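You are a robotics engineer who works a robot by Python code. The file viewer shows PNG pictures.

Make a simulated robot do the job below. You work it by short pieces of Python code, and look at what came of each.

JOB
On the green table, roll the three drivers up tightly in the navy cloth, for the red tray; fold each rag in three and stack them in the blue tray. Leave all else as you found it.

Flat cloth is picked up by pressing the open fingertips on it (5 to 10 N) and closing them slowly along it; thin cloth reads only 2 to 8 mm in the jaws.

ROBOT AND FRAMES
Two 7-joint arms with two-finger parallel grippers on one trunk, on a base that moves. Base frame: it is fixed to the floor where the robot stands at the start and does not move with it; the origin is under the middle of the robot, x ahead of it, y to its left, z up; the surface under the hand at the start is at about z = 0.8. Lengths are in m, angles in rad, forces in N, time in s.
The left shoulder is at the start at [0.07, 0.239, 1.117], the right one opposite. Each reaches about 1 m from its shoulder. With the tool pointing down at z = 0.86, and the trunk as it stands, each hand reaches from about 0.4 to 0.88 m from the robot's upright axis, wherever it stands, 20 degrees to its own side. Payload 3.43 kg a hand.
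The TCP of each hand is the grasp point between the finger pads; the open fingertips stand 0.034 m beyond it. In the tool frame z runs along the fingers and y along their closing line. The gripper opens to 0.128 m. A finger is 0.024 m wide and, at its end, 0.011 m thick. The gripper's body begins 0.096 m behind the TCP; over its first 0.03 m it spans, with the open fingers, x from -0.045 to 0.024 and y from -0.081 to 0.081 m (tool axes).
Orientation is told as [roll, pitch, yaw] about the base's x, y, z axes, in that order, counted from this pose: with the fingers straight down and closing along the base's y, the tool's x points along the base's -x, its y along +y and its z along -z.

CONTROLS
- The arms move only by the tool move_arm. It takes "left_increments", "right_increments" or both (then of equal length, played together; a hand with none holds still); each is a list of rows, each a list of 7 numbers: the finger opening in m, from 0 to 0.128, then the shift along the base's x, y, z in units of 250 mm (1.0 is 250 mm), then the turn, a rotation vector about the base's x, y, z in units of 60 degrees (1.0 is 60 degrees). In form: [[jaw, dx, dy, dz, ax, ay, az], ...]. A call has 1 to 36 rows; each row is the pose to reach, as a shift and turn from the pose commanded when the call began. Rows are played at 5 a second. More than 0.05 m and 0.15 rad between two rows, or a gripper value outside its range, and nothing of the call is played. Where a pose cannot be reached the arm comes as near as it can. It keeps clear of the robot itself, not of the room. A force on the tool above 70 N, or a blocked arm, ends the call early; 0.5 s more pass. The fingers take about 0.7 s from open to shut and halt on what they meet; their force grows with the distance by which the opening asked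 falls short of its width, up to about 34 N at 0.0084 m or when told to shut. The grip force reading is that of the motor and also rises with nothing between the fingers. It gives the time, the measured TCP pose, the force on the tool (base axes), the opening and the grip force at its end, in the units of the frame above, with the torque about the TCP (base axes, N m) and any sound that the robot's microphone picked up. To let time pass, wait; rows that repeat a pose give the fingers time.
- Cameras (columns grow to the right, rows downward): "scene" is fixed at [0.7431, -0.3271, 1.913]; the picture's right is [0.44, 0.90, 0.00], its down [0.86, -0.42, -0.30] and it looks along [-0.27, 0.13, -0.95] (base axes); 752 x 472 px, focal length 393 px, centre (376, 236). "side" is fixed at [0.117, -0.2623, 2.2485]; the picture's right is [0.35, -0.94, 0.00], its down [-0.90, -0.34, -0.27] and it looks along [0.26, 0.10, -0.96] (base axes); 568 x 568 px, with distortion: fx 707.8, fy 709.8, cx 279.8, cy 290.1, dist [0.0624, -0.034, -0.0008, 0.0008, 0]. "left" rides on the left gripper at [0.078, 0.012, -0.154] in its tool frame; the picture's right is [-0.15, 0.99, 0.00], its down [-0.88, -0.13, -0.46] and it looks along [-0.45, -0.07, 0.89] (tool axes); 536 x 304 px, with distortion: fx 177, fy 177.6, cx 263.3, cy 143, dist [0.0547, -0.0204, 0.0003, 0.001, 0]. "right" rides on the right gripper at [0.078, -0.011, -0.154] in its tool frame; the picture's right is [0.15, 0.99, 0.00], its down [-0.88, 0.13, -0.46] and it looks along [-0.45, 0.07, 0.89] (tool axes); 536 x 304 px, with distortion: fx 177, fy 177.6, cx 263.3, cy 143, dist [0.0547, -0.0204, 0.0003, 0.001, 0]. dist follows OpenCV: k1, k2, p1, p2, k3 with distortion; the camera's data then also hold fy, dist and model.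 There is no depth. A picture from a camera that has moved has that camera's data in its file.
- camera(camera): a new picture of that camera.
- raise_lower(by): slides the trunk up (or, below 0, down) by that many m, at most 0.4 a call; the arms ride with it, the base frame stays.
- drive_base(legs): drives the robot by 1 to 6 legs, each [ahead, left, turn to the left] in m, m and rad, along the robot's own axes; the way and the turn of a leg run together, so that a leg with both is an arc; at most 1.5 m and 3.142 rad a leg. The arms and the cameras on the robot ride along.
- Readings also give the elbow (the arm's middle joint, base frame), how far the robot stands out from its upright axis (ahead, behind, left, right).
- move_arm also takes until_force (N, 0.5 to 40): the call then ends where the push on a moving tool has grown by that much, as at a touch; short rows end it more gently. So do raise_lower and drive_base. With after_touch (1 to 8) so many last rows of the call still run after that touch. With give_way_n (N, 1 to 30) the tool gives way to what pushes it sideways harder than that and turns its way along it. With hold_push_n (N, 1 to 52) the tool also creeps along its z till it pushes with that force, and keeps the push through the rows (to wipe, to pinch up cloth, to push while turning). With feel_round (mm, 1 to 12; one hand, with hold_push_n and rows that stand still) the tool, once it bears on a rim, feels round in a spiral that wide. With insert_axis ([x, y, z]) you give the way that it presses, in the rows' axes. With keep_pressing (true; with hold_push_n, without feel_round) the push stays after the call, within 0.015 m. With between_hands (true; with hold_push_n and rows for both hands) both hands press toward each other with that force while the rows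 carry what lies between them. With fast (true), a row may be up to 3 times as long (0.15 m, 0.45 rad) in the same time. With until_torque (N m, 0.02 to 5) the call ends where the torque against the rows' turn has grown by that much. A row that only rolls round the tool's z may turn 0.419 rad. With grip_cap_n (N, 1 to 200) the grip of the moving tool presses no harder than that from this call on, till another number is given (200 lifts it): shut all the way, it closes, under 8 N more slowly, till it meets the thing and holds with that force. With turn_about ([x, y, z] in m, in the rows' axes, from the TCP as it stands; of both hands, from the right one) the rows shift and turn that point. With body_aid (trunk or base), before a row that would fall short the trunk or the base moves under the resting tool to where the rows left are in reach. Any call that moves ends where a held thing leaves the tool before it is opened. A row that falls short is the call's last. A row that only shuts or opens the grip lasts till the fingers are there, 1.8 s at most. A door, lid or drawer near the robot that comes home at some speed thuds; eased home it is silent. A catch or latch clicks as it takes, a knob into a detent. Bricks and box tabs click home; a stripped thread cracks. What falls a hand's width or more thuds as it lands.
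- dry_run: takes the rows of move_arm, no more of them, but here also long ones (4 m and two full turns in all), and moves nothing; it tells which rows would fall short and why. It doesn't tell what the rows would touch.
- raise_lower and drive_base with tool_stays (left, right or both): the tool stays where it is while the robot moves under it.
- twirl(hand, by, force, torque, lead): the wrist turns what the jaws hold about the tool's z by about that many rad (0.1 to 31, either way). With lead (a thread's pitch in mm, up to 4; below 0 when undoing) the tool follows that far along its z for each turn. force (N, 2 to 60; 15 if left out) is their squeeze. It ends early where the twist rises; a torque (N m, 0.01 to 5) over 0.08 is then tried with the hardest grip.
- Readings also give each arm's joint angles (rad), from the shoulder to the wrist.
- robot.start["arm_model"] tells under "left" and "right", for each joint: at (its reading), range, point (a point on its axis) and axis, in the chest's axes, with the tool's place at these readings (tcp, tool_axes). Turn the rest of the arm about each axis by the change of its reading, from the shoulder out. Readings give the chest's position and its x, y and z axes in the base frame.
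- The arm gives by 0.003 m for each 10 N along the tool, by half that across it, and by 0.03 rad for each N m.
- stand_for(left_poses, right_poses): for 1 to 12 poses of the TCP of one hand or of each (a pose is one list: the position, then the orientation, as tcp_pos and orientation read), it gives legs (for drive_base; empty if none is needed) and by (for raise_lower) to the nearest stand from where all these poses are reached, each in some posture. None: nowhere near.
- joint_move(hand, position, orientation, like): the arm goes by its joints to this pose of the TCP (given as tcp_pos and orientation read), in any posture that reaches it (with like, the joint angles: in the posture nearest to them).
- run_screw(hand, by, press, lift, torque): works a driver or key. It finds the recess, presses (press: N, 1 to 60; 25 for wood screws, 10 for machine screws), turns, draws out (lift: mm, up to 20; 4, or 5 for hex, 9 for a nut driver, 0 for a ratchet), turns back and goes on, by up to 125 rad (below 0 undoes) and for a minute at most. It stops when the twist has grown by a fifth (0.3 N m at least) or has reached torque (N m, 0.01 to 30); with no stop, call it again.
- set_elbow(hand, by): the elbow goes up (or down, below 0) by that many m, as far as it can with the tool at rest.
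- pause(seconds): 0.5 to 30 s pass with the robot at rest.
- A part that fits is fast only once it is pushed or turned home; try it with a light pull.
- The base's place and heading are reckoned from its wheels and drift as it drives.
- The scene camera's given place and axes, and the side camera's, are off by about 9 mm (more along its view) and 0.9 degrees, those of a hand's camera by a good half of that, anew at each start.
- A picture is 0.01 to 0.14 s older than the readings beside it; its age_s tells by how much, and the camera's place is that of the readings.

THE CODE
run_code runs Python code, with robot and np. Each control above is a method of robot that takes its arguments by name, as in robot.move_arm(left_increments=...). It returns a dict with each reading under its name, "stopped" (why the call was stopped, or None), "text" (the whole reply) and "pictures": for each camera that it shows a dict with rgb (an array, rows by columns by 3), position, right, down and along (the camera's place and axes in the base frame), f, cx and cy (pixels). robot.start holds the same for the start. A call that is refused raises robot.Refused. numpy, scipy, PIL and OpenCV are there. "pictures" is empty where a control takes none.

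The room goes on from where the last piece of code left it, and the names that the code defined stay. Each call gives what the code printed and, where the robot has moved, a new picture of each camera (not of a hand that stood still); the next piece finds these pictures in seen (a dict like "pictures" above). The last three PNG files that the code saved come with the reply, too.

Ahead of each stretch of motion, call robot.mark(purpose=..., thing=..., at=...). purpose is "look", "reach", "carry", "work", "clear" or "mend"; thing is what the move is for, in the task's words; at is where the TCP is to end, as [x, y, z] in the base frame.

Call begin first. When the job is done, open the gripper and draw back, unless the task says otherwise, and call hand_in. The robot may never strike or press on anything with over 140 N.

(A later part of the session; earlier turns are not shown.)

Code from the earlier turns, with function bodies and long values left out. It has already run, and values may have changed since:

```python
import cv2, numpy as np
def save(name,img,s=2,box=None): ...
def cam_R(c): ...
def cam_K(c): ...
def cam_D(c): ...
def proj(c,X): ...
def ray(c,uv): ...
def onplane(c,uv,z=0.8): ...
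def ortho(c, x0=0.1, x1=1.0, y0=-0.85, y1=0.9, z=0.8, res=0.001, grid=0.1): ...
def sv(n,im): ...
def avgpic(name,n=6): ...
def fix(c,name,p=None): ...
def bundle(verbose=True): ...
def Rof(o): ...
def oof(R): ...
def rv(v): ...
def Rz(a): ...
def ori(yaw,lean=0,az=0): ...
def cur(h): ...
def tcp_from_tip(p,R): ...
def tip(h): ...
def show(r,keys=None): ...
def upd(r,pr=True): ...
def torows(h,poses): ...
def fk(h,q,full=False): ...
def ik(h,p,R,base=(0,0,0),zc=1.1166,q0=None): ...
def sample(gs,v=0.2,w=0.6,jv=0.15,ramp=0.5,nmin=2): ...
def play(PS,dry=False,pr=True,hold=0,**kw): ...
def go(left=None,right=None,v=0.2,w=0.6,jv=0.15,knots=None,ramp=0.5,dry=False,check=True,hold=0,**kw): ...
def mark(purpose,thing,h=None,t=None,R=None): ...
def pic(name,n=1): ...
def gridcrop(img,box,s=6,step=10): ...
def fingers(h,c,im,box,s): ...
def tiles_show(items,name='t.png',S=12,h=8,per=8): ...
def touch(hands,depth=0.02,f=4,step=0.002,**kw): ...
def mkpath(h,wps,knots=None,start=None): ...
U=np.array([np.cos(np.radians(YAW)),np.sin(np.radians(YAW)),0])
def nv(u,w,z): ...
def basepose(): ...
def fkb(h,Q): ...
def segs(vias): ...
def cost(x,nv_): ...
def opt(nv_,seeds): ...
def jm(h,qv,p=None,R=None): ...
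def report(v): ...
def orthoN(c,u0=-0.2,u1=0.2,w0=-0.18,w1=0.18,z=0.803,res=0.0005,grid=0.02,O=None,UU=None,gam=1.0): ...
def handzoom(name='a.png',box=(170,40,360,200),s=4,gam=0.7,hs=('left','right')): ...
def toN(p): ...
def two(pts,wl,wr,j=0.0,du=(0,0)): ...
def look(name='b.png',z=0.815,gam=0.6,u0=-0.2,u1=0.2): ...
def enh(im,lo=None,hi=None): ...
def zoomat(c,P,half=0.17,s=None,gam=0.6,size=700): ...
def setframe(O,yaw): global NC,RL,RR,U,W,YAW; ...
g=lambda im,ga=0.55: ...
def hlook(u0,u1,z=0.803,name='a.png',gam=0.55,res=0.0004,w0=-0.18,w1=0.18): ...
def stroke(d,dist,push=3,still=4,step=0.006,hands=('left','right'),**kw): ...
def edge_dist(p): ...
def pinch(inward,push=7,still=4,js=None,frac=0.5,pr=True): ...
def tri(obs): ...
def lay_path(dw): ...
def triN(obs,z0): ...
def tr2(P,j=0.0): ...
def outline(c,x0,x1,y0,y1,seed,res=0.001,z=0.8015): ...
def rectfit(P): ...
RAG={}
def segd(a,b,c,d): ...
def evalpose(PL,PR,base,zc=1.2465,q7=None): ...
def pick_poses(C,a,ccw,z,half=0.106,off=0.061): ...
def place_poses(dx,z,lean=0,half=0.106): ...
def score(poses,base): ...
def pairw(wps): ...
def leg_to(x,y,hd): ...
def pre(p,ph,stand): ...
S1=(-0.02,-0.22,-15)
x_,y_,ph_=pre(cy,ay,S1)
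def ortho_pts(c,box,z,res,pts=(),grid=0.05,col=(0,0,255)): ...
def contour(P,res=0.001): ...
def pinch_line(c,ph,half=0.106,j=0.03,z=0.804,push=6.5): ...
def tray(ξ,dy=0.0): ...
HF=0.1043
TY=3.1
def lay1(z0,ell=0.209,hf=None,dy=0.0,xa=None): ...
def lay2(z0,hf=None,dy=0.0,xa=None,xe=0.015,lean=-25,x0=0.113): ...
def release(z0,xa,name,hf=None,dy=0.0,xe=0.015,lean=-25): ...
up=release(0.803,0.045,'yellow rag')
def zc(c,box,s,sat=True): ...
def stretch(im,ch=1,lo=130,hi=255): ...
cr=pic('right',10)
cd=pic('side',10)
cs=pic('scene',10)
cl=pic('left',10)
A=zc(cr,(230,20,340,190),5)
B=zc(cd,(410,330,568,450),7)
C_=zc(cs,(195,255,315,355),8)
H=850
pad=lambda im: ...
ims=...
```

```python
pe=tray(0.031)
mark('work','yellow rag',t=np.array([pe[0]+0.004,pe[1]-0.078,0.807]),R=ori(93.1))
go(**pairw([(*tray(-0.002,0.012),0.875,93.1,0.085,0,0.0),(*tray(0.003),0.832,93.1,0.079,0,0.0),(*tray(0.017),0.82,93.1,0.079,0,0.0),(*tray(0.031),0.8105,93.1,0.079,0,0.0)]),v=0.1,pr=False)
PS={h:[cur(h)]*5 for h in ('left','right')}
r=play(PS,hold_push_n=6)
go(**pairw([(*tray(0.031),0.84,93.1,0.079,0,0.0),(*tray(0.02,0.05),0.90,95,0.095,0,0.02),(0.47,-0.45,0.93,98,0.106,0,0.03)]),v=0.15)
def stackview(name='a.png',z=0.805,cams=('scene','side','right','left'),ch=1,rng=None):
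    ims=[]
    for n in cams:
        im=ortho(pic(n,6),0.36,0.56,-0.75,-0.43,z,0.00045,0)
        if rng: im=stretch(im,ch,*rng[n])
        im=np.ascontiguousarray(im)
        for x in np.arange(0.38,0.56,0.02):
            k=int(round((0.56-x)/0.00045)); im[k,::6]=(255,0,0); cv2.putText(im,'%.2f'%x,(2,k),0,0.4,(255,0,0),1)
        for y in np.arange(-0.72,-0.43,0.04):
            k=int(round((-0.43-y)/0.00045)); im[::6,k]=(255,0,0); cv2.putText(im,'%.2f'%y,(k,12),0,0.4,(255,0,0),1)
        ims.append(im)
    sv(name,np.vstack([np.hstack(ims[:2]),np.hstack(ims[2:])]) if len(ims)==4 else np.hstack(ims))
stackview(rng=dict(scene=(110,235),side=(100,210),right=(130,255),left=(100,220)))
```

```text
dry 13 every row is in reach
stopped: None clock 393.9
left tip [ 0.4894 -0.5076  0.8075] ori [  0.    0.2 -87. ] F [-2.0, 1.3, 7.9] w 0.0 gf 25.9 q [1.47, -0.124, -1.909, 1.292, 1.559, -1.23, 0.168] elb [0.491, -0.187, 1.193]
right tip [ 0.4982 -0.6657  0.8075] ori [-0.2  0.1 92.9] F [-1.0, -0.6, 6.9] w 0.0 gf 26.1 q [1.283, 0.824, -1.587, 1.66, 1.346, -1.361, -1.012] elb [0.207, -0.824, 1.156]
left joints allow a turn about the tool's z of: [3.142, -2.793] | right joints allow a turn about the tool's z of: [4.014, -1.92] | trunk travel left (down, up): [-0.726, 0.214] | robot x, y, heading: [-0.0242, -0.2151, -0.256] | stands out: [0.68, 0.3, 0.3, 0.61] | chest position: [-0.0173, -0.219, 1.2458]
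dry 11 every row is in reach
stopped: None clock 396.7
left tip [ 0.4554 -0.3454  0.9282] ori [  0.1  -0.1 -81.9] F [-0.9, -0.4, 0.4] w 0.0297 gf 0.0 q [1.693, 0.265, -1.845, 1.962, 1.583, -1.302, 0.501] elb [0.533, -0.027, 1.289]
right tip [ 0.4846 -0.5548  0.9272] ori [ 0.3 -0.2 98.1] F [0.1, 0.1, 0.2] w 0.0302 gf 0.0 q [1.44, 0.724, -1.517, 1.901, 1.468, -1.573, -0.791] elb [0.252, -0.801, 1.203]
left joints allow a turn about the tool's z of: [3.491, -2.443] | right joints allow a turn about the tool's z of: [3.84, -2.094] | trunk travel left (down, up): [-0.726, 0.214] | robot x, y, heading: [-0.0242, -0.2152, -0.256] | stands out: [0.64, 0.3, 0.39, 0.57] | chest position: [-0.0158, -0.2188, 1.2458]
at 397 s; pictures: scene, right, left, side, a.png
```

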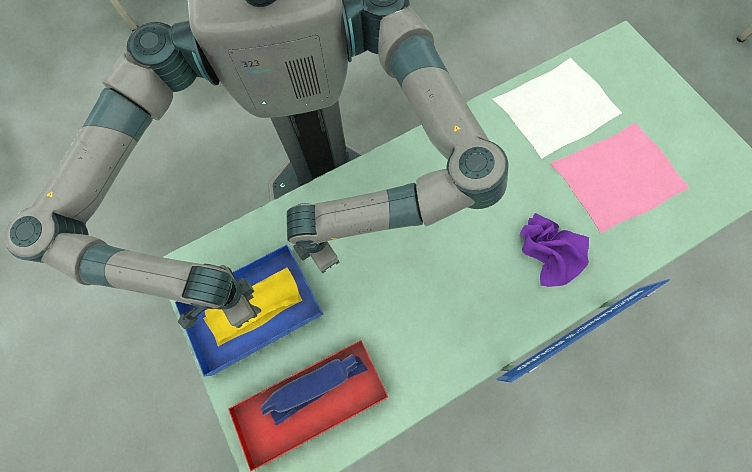

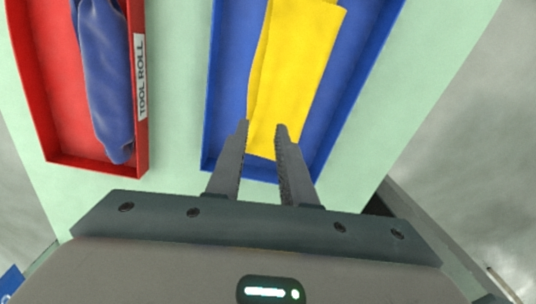

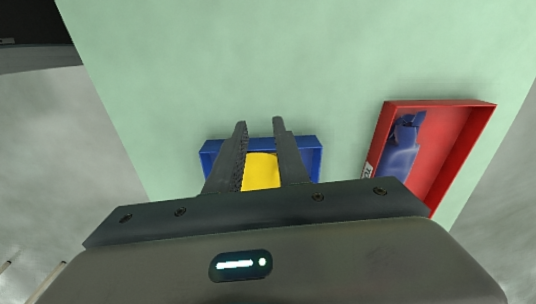

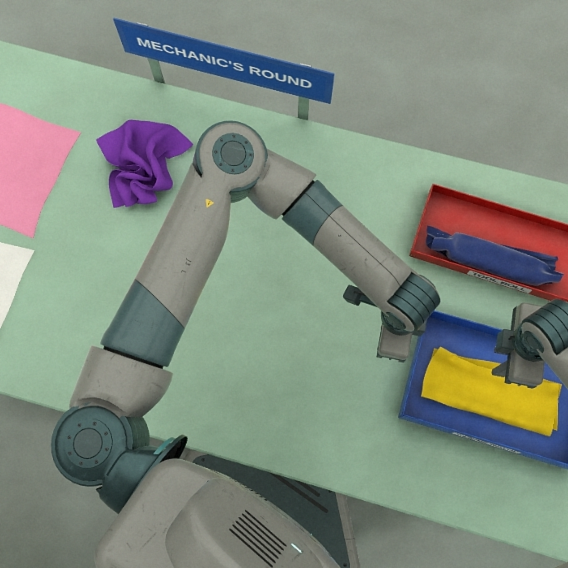

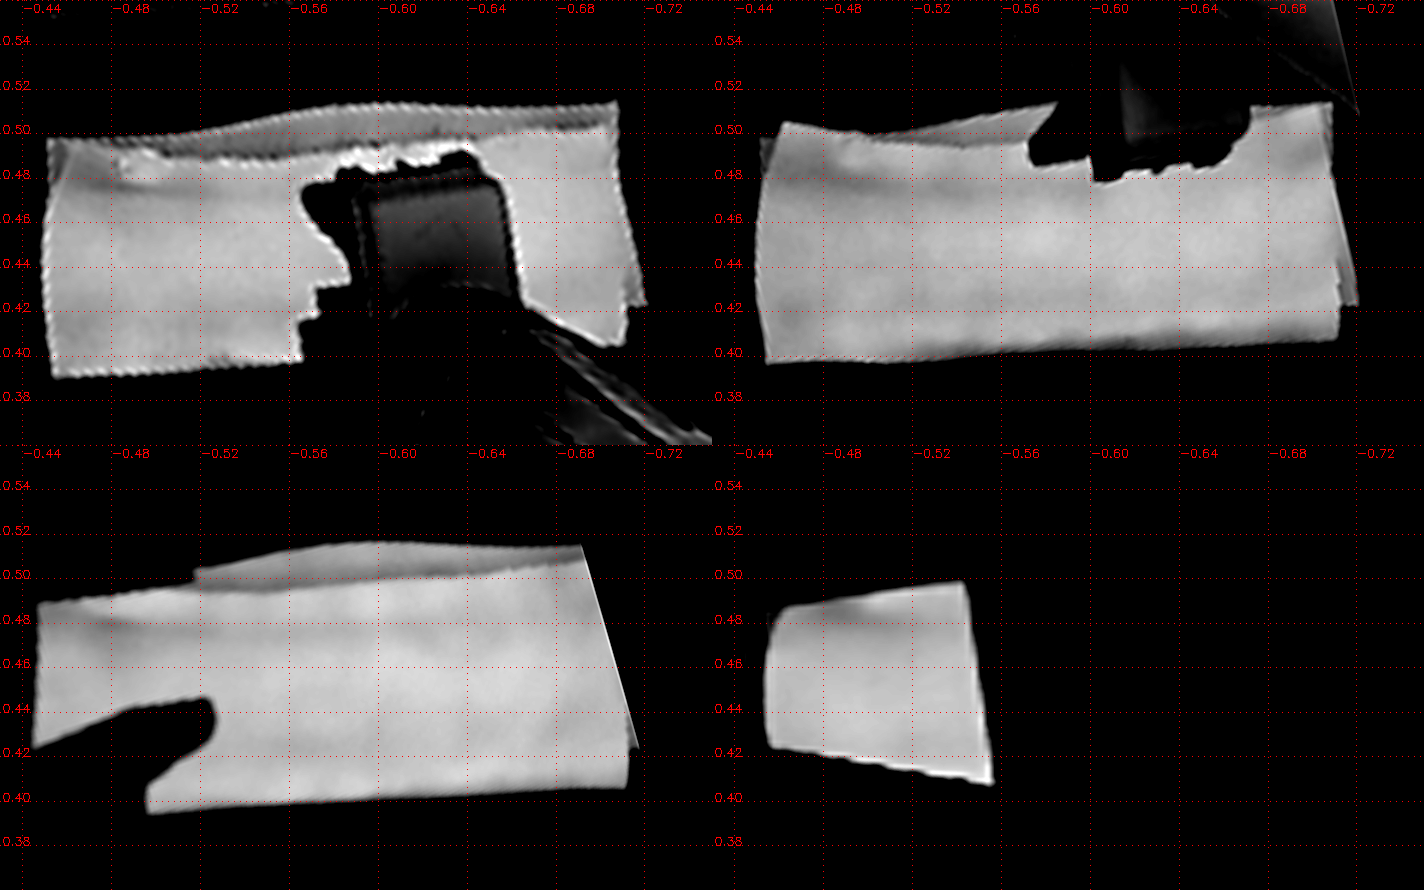

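```python
S2=(-0.06,0.12,60)
def line_of(C,a,ccw,s=0.111):
    ar=np.radians(a); f=np.array([-np.sin(ar),np.cos(ar)]); return np.array(C)+f*(0.165-s)*(-1 if ccw else 1),(a if ccw else a+180)
cw_,pw_=line_of((0.2711,0.5666),4.3,False)
mark('reach','white rag',t=np.array([cw_[0]+0.106,cw_[1]+0.008,0.804]),R=ori(pw_))
lg=leg_to(*S2); print(lg)
r=robot.drive_base(legs=[lg]); upd(r)
CW=contour(RAG['white','scene']); CP=contour(RAG['pink','scene'])
cl=pic('left',4); cr=pic('right',4)
sv('a.png',np.hstack([ortho_pts(c,(0.08,0.46,0.35,0.78),0.8015,0.0006,CW[::8]) for c in (cl,cr)]))
```

```text
[0.10329372600157884, 0.34715683247763446, 1.3031975511965976]
stopped: None clock 400.7
left tip [0.2075 0.5347 0.928 ] ori [-0.1 -0.1 -9. ] F [-0.3, -0.9, -0.2] w 0.0297 gf 0.0 q [1.693, 0.267, -1.843, 1.96, 1.585, -1.302, 0.499] elb [-0.074, 0.703, 1.289]
right tip [0.4167 0.5011 0.9274] ori [  0.   0. 171.] F [-0.3, 1.0, -0.3] w 0.0302 gf 0.1 q [1.44, 0.724, -1.517, 1.904, 1.464, -1.573, -0.789] elb [0.584, 0.205, 1.203]
trunk travel left (down, up): [-0.726, 0.214] | robot x, y, heading: [-0.0544, 0.1229, 1.017] | stands out: [0.64, 0.3, 0.39, 0.57] | chest position: [-0.0522, 0.1217, 1.2457] | cut short: leg 1
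at 401 s; pictures: scene, right, left, side, a.png
```

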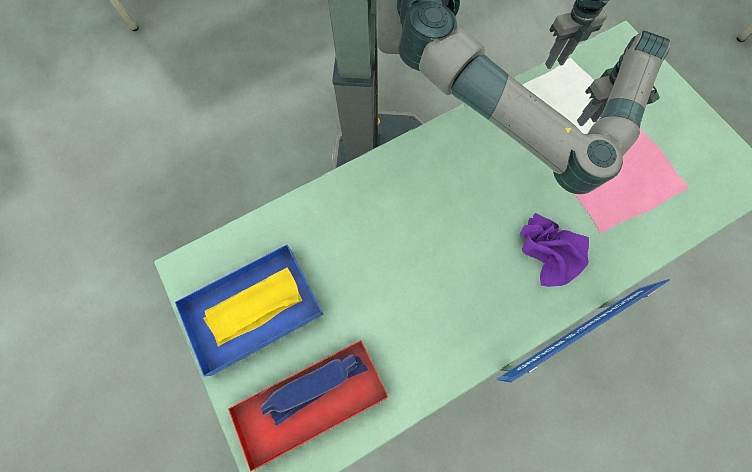

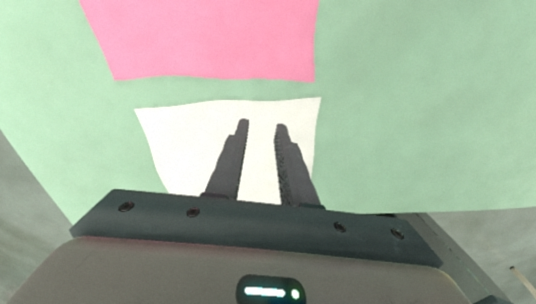

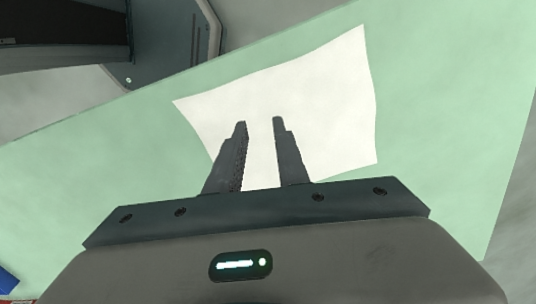

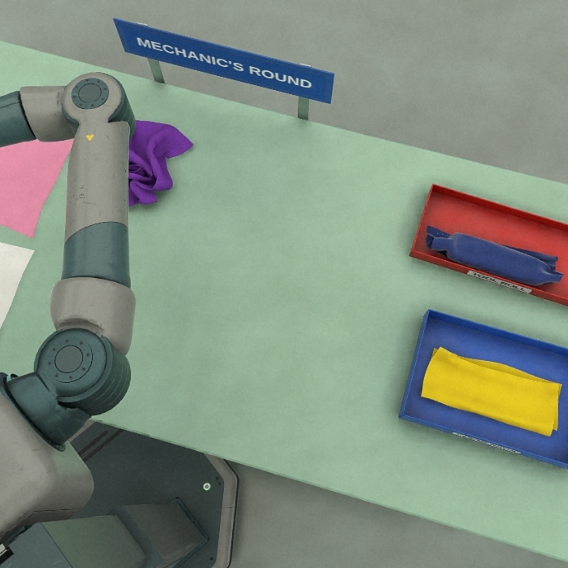

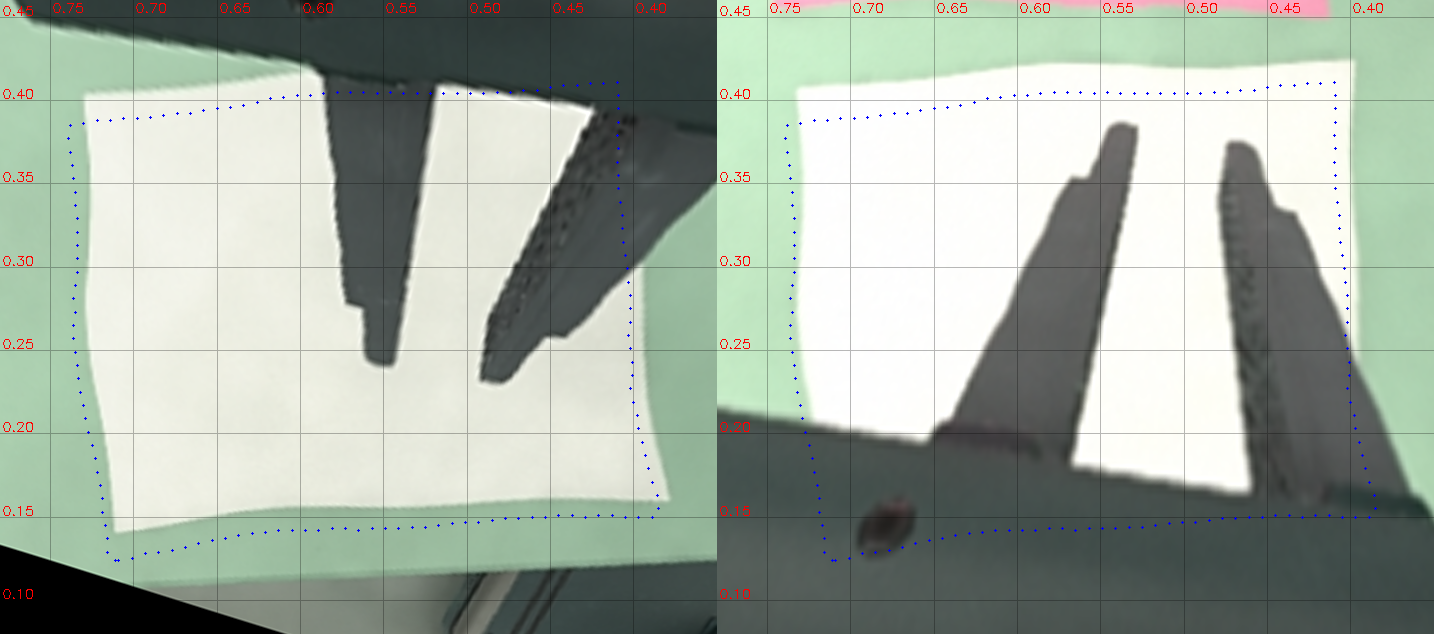

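```python
print(r['text'][:1500])
```

```text
clock: 400.7
left_tcp_pos: [0.2074, 0.5348, 0.962]
left_orientation: [-0.002, -0.002, -0.157]
left_ft_force: [-0.3, -0.9, -0.2]
left_ft_torque: [0.15, -0.04, -0.01]
left_width: 0.0297
left_gripper_force: 0.0
left_joint angles: [1.693, 0.267, -1.843, 1.96, 1.585, -1.302, 0.499]
left_elbow: [-0.074, 0.703, 1.289]
right_tcp_pos: [0.4167, 0.5011, 0.9614]
right_orientation: [0.0, 0.0, 2.985]
right_ft_force: [-0.3, 1.0, -0.3]
right_ft_torque: [-0.19, -0.04, -0.01]
right_width: 0.0302
right_gripper_force: 0.1
right_joint angles: [1.44, 0.724, -1.517, 1.904, 1.464, -1.573, -0.789]
right_elbow: [0.584, 0.205, 1.203]
trunk travel left (down, up): [-0.726, 0.214]
robot x, y, heading: [-0.0544, 0.1229, 1.017]
stands out: [0.64, 0.3, 0.39, 0.57]
chest position: [-0.0522, 0.1217, 1.2457]
chest axes: [[0.5233, 0.8521, -0.0046], [-0.8521, 0.5233, 0.0006], [0.0029, 0.0036, 1.0]]
cut short: leg 1
at 401 s; pictures: none, as the robot has not moved
```

```python
c,ph=line_of((0.2866,0.5605),3.15,False); print(c,ph)
mark('reach','white rag',t=np.array([c[0]+0.106,c[1]+0.006,0.804]),R=ori(ph))
go(**pairw([(c[0]+0.005,c[1]-0.02,0.87,ph-3,0.106,0,0.03),(c[0],c[1],0.825,ph,0.106,0,0.03),(c[0],c[1],0.804,ph,0.106,0,0.03)]),v=0.13,pr=False)
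cl=pic('left',3); cr=pic('right',3)
sv('a.png',np.hstack([ortho(cc,0.11,0.46,0.45,0.78,0.8015,0.0006,0.02) for cc in (cl,cr)]))
print(tip('left'),tip('right'))
```

```text
[0.2836 0.6144] 183.15
dry 10 every row is in reach
[0.1783 0.6078 0.8041] [0.3889 0.6198 0.8041]
at 404 s; pictures: scene, right, left, side, a.png
```

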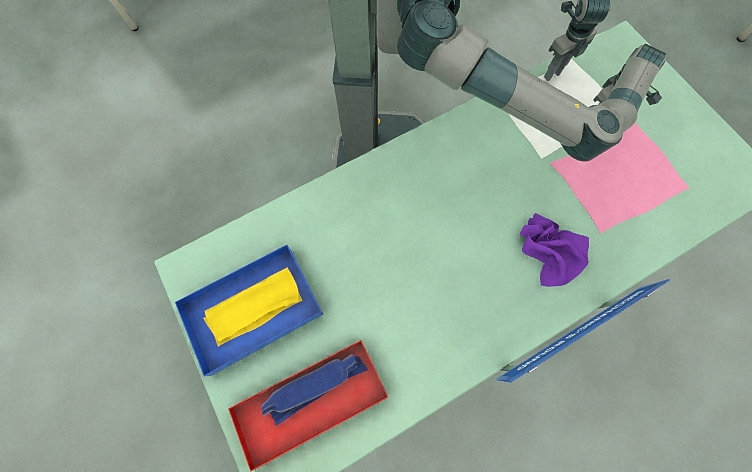

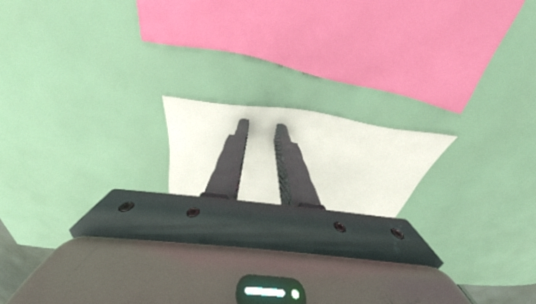

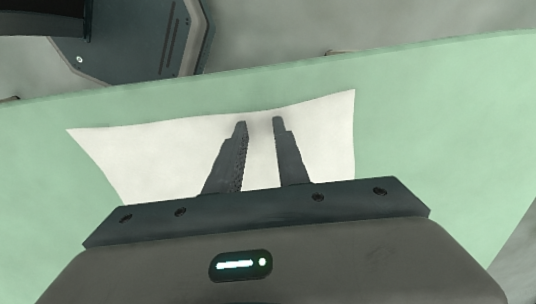

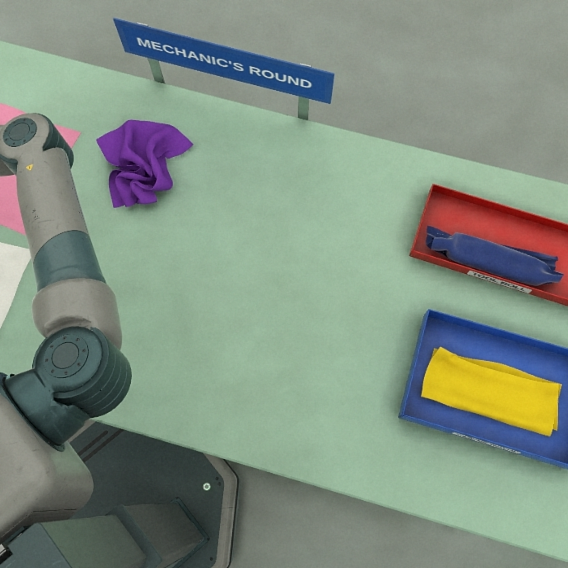

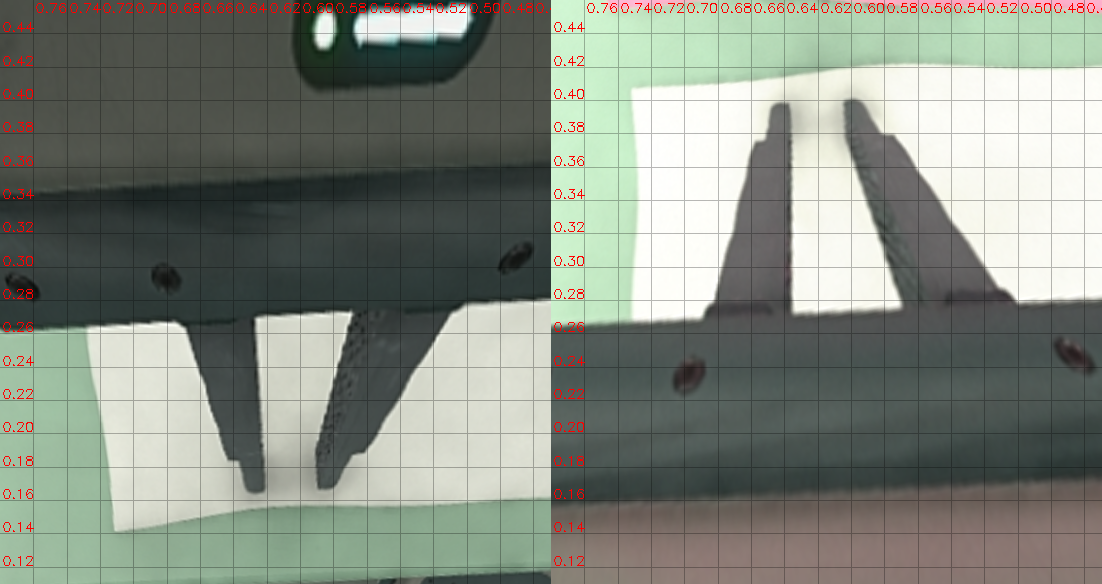

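```python
r=pinch({'left':U,'right':U},push=6.5,still=3,js=[0.024,0.018,0.013,0.0],frac=0.0)
assert r['left_width']>0.0012 and r['right_width']>0.0012
HF=0.5*np.linalg.norm(tip('left')-tip('right'))-0.0012; print(HF)
pe=tray(0.03)
mark('carry','white rag',t=np.array([pe[0]+0.006,pe[1]-HF,0.82]),R=ori(93.1,-25,3.1))
x_,y_,ph_=pre(tray(0.06),93.1,S1); print(x_,y_,ph_)
go(**pairw([(c[0],c[1],0.90,ph,HF,0,0),(c[0]+0.003,c[1]-0.004,1.02,ph-1,HF,0,0),(0.5*(c[0]+x_),0.5*(c[1]+y_),1.09,0.5*(ph+ph_),HF,0,0),(x_,y_,1.105,ph_,HF,0,0)]),v=0.16,w=0.5,ramp=0.8)
```

```text
stopped: None clock 406.3
left tip [0.1785 0.6077 0.8015] ori [-0.1  0.1  3. ] F [0.1, -0.7, 6.5] w 0.0022 gf 34.2 q [1.501, 0.363, -1.958, 1.805, 1.4, -1.187, 0.52] elb [-0.114, 0.716, 1.205]
right tip [0.3892 0.6208 0.8016] ori [  -0.2    0.1 -177.1] F [-0.4, -0.1, 5.8] w 0.0 gf 26.2 q [1.302, 0.417, -1.595, 1.426, 1.339, -1.4, -1.14] elb [0.511, 0.309, 1.137]
left joints allow a turn about the tool's z of: [3.491, -2.618] | right joints allow a turn about the tool's z of: [4.538, -1.745] | trunk travel left (down, up): [-0.726, 0.214] | robot x, y, heading: [-0.0544, 0.123, 1.017] | stands out: [0.74, 0.3, 0.44, 0.46] | chest position: [-0.0533, 0.1211, 1.2455]
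Traceback (most recent call last):
  File "code121", line 2, in <module>
    assert r['left_width']>0.0012 and r['right_width']>0.0012
           ^^^^^^^^^^^^^^^^^^^^^^^^^^^^^^^^^^^^^^^^^^^^^^^^^^
AssertionError
at 406 s; pictures: scene, right, left, side
```

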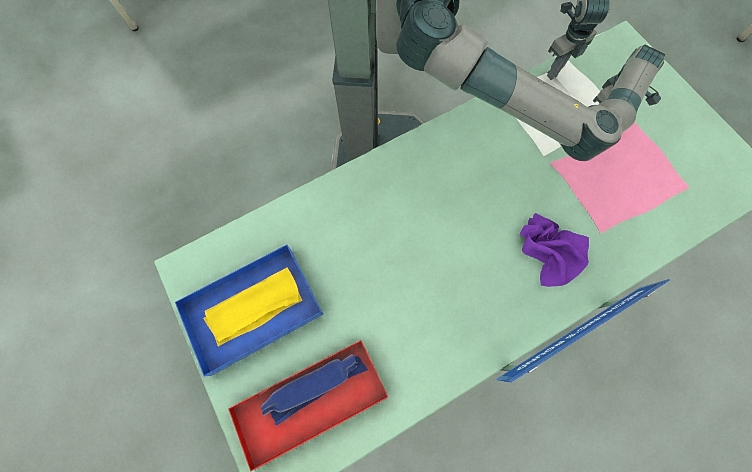

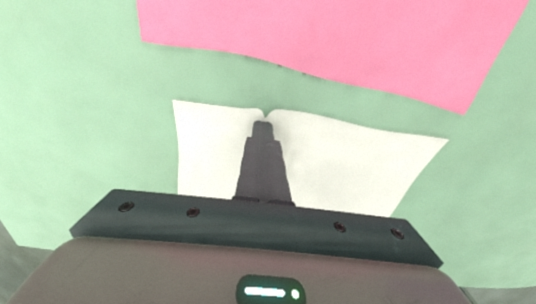

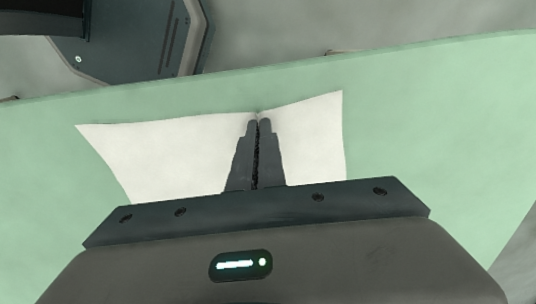

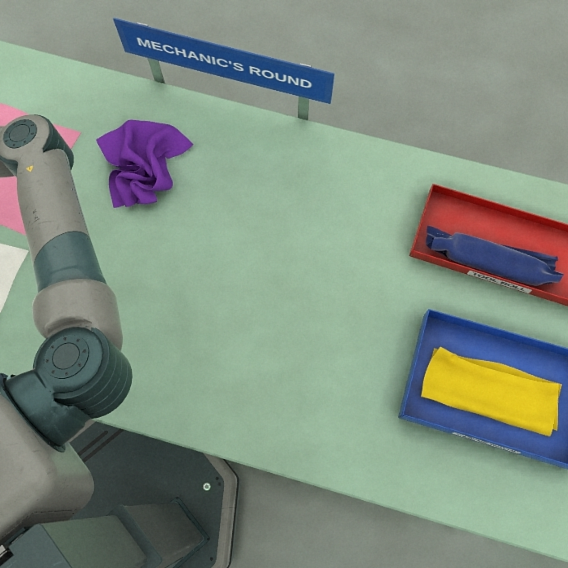

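```python
cl=pic('left',6); cr=pic('right',6)
sv('a.png',np.hstack([stretch(zc(cl,(200,85,330,195),7),2,120,255),stretch(zc(cr,(200,85,330,195),7),2,140,255)]))
sv('b.png',np.hstack([ortho(cc,0.11,0.46,0.38,0.78,0.8015,0.0006,0.02) for cc in (cl,cr)]))
```

```text
at 406 s; pictures: a.png, b.png
```

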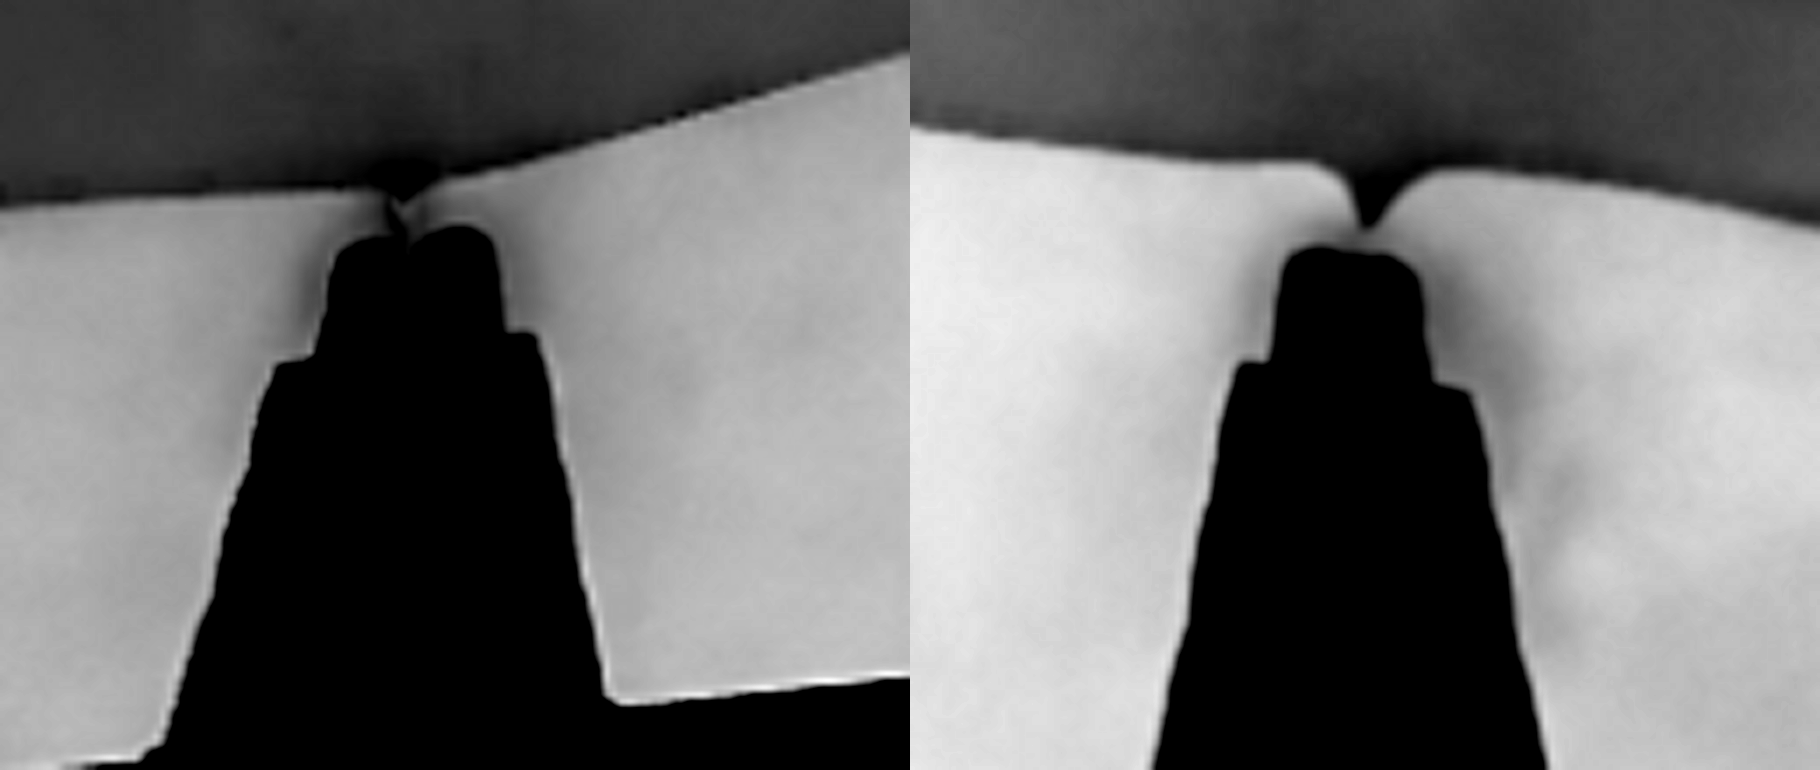

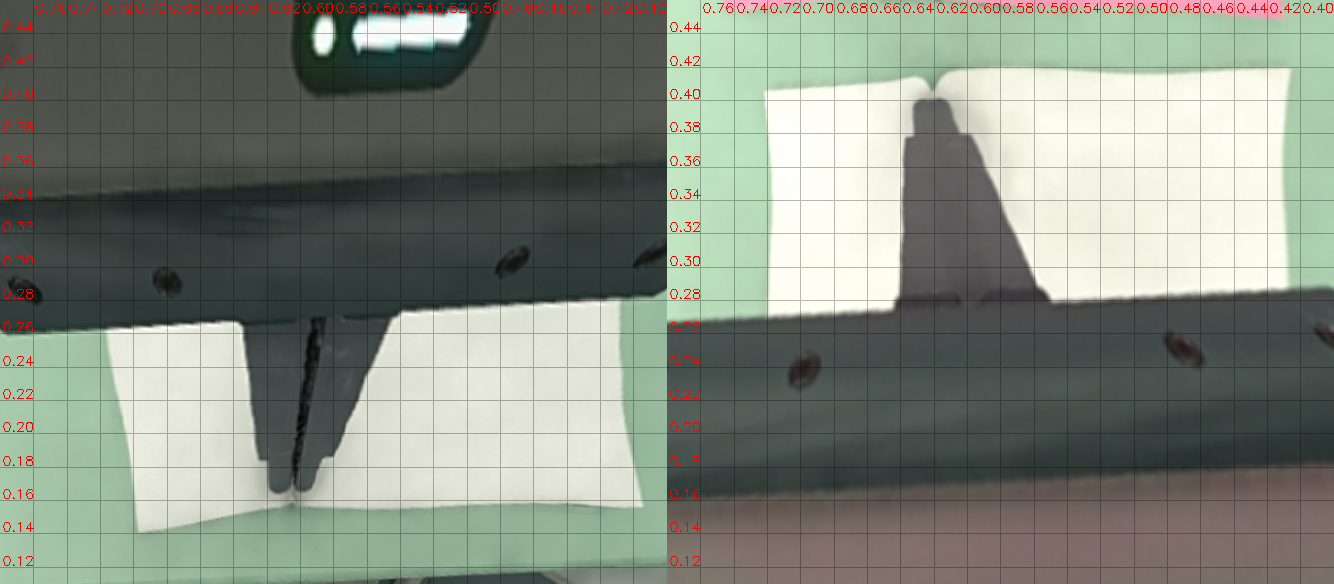

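```python
mark('mend','white rag',t=tip('right'),R=cur('right')[1])
tl,tr=tip('left'),tip('right'); Rl,Rr=ori(ph-180),ori(ph)
go(left=[(tl+np.array([0.001,0,0.008]),Rl,0.0),(tl+np.array([0.002,0,0.02]),Rl,0.0)],right=[(tr+np.array([0,0,0.005]),Rr,0.0),(tr+np.array([0,0,0.007]),Rr,0.032)],v=0.05,knots=[0,0.4,1],check=False)
cr=pic('right',6)
sv('a.png',np.hstack([stretch(zc(cr,(200,85,330,195),7),2,140,255),np.pad(ortho(cr,0.27,0.46,0.38,0.78,0.8015,0.0005,0.02),((0,390),(0,0),(0,0)))[:770]]))
```

```text
stopped: None clock 407.7
left tip [0.1802 0.608  0.8188] ori [ 0.3 -0.1  3.5] F [-0.4, -1.3, -0.7] w 0.0022 gf 34.0 q [1.525, 0.368, -1.943, 1.831, 1.412, -1.21, 0.543] elb [-0.116, 0.717, 1.216]
right tip [0.3894 0.6203 0.8056] ori [   0.3   -0.2 -176.6] F [-0.1, 0.4, -0.2] w 0.0319 gf 0.0 q [1.307, 0.417, -1.592, 1.428, 1.351, -1.414, -1.152] elb [0.512, 0.309, 1.14]
left joints allow a turn about the tool's z of: [3.491, -2.443] | right joints allow a turn about the tool's z of: [4.538, -1.745] | trunk travel left (down, up): [-0.726, 0.214] | robot x, y, heading: [-0.0544, 0.123, 1.017] | stands out: [0.74, 0.3, 0.44, 0.46] | chest position: [-0.0525, 0.1224, 1.2455]
at 408 s; pictures: scene, right, left, side, a.png
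```

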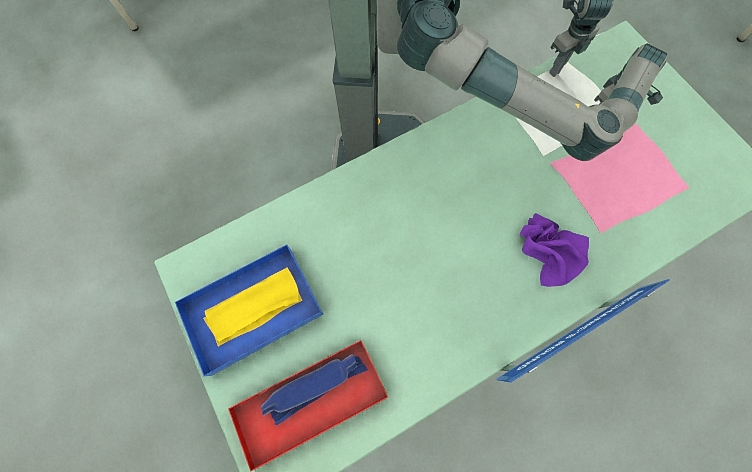

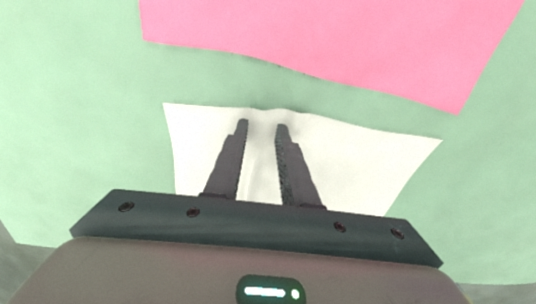

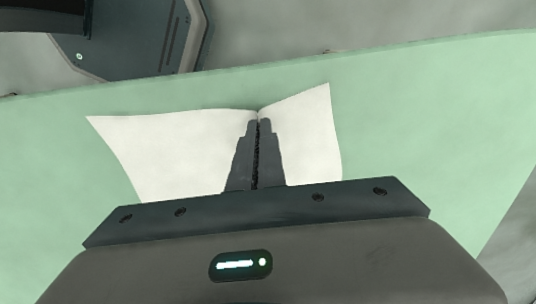

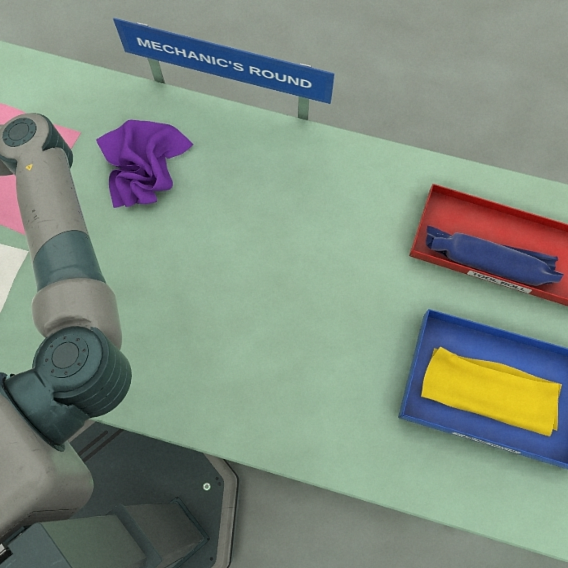

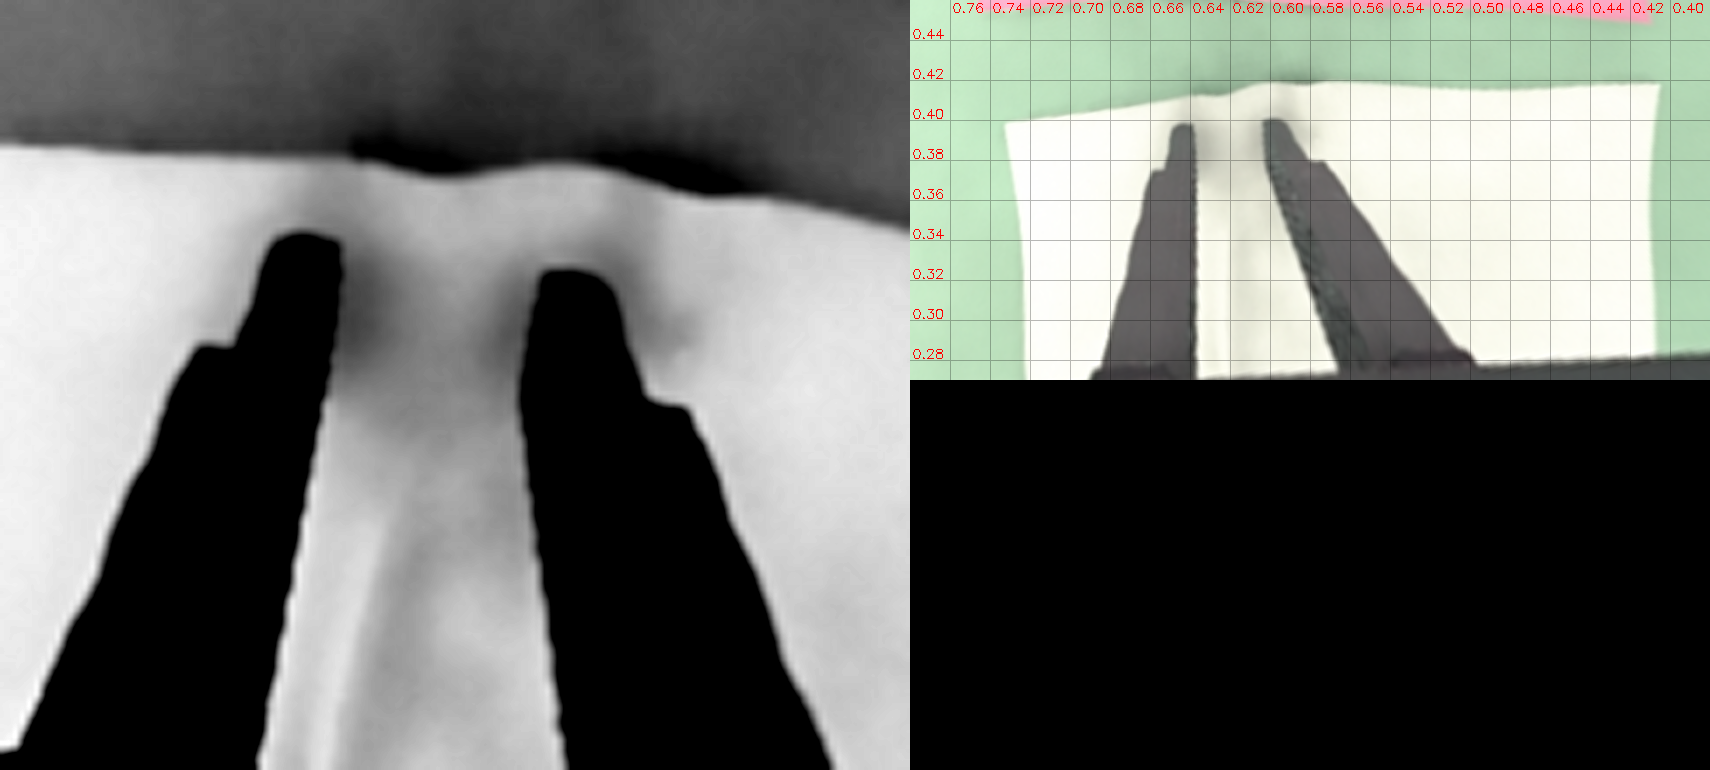

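```python
go(right=[(np.array([tr[0]-0.002,tr[1],0.8055]),Rr,0.04),(np.array([tr[0]-0.002,tr[1],0.8035]),Rr,0.04)],v=0.03,check=False,pr=False)
r=pinch({'right':U},push=5.5,still=3,js=[0.035,0.03,0.025,0.019,0.013,0.0],frac=0.0)
cr=pic('right',6)
sv('a.png',np.hstack([stretch(zc(cr,(200,85,330,195),7),2,140,255),np.pad(ortho(cr,0.27,0.46,0.38,0.78,0.8015,0.0005,0.02),((0,390),(0,0),(0,0)))[:770]]))
```

```text
stopped: None clock 411.2
left tip [0.18   0.6079 0.8188] ori [0.3 0.  3.5] F [-0.1, -1.0, -0.8] w 0.0022 gf 33.9 q [1.525, 0.368, -1.943, 1.829, 1.414, -1.21, 0.541] elb [-0.116, 0.717, 1.216]
right tip [0.3869 0.6213 0.8015] ori [  -0.3    0.2 -177. ] F [0.7, 1.4, 5.3] w 0.0022 gf 34.1 q [1.299, 0.417, -1.593, 1.436, 1.33, -1.403, -1.133] elb [0.511, 0.309, 1.137]
right joints allow a turn about the tool's z of: [4.538, -1.745] | trunk travel left (down, up): [-0.726, 0.214] | robot x, y, heading: [-0.0544, 0.123, 1.017] | stands out: [0.74, 0.3, 0.44, 0.46] | chest position: [-0.0528, 0.122, 1.2455]
at 411 s; pictures: scene, right, side, a.png
```

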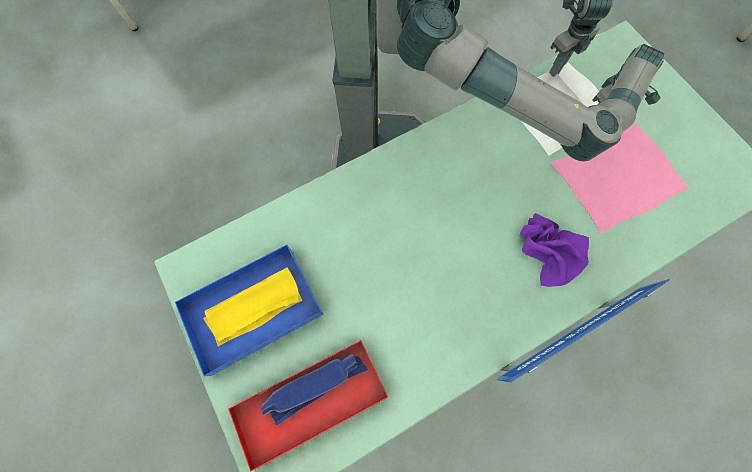

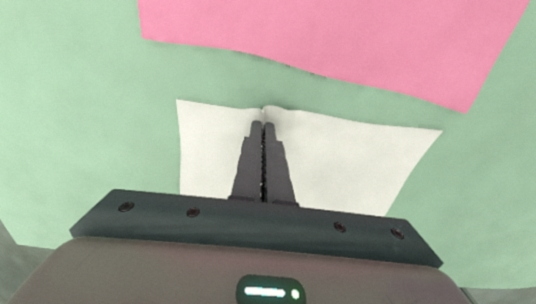

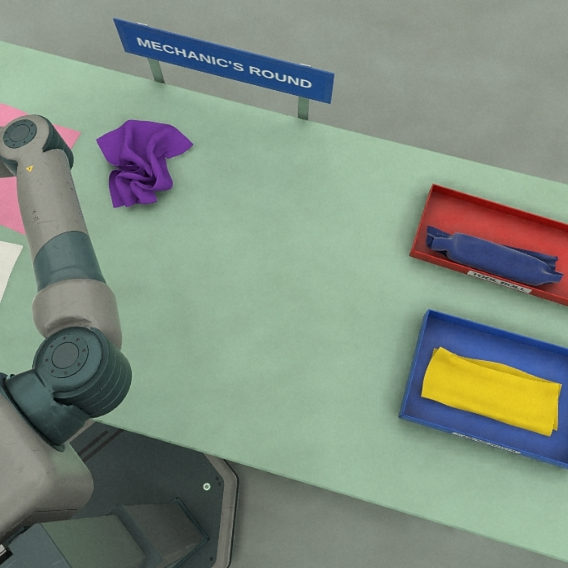

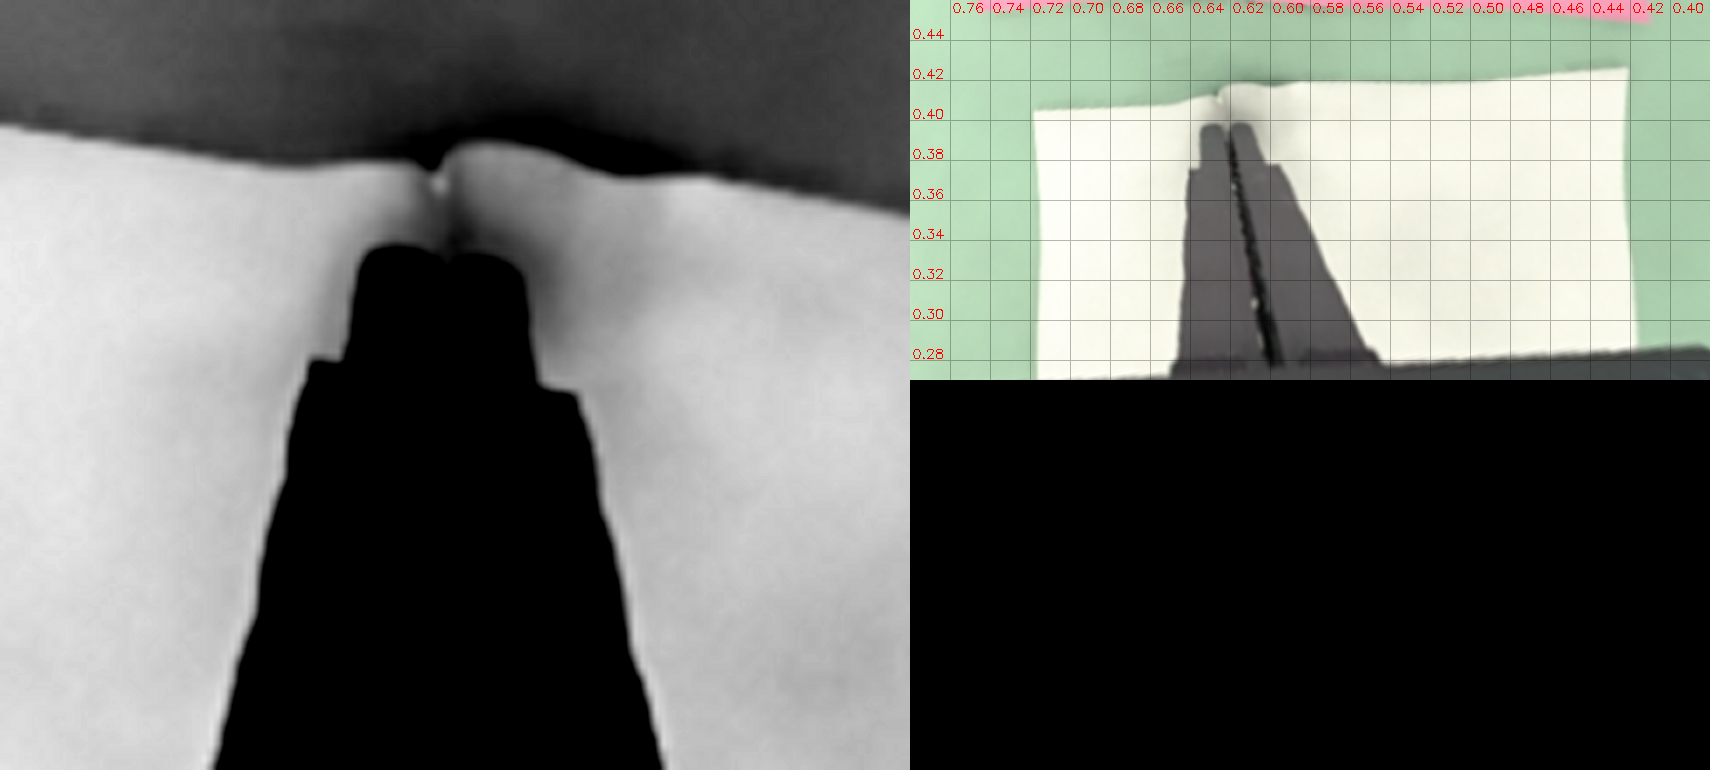

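```python
HF=0.1035; c=0.5*(tip('left')+tip('right'))[:2]; ph=183.5
pe=tray(0.03)
mark('carry','white rag',t=np.array([pe[0]+0.006,pe[1]-HF,0.82]),R=ori(93.1,-25,3.1))
x_,y_,ph_=pre(tray(0.06),93.1,S1); print(x_,y_,ph_)
r=go(**pairw([(c[0],c[1],0.88,ph,HF,0,0),(c[0]+0.003,c[1]-0.004,1.02,ph-1,HF,0,0),(0.5*(c[0]+x_),0.5*(c[1]+y_),1.09,0.5*(ph+ph_),HF,0,0),(x_,y_,1.105,ph_,HF,0,0)]),v=0.16,w=0.5,ramp=0.8)
assert r['left_width']>0.0012 and r['right_width']>0.0012 and not r['stopped']
r=robot.drive_base(legs=[leg_to(*S1)]); upd(r)
cl=pic('left',4); cr=pic('right',4)
sv('a.png',np.hstack([ortho(cc,0.30,0.62,-0.80,-0.38,0.855,0.0006,0.02) for cc in (cl,cr)]))
handzoom('b.png',box=(190,40,340,200),s=5,gam=0.9)
```

```text
0.4516798910845843 0.5377869503030873 166.3698077648047
dry 18 every row is in reach
stopped: None clock 415.9
left tip [0.3517 0.5618 1.1044] ori [ -0.3  -0.3 -13.8] F [-1.2, -0.7, -0.1] w 0.0022 gf 34.6 q [1.868, 0.009, -1.644, 1.365, 1.876, -1.557, 0.084] elb [0.016, 0.637, 1.37]
right tip [0.5532 0.5127 1.1014] ori [  0.3  -0.2 166.6] F [-0.6, 0.2, -0.3] w 0.0022 gf 33.5 q [1.688, 0.773, -1.408, 1.536, 1.649, -1.819, -1.108] elb [0.591, 0.185, 1.291]
left joints allow a turn about the tool's z of: [2.967, -3.491] | right joints allow a turn about the tool's z of: [4.014, -1.745] | trunk travel left (down, up): [-0.726, 0.214] | robot x, y, heading: [-0.0544, 0.123, 1.017] | stands out: [0.73, 0.3, 0.3, 0.6] | chest position: [-0.051, 0.1212, 1.2466]
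stopped: None clock 419.9
left tip [ 0.5398 -0.4789  1.105 ] ori [  0.1  -0.1 -85.1] F [-0.7, 0.0, -0.6] w 0.0022 gf 34.2 q [1.869, 0.005, -1.646, 1.365, 1.873, -1.559, 0.087] elb [0.504, -0.137, 1.371]
right tip [ 0.5573 -0.6856  1.1022] ori [ 0.2 -0.2 95.2] F [0.0, 1.0, 0.1] w 0.0022 gf 34.1 q [1.689, 0.775, -1.407, 1.538, 1.649, -1.819, -1.108] elb [0.259, -0.826, 1.291]
trunk travel left (down, up): [-0.727, 0.213] | robot x, y, heading: [-0.0086, -0.235, -0.225] | stands out: [0.72, 0.3, 0.3, 0.6] | chest position: [-0.0063, -0.2377, 1.2466] | cut short: leg 1
at 420 s; pictures: scene, right, left, side, a.png, b.png
```

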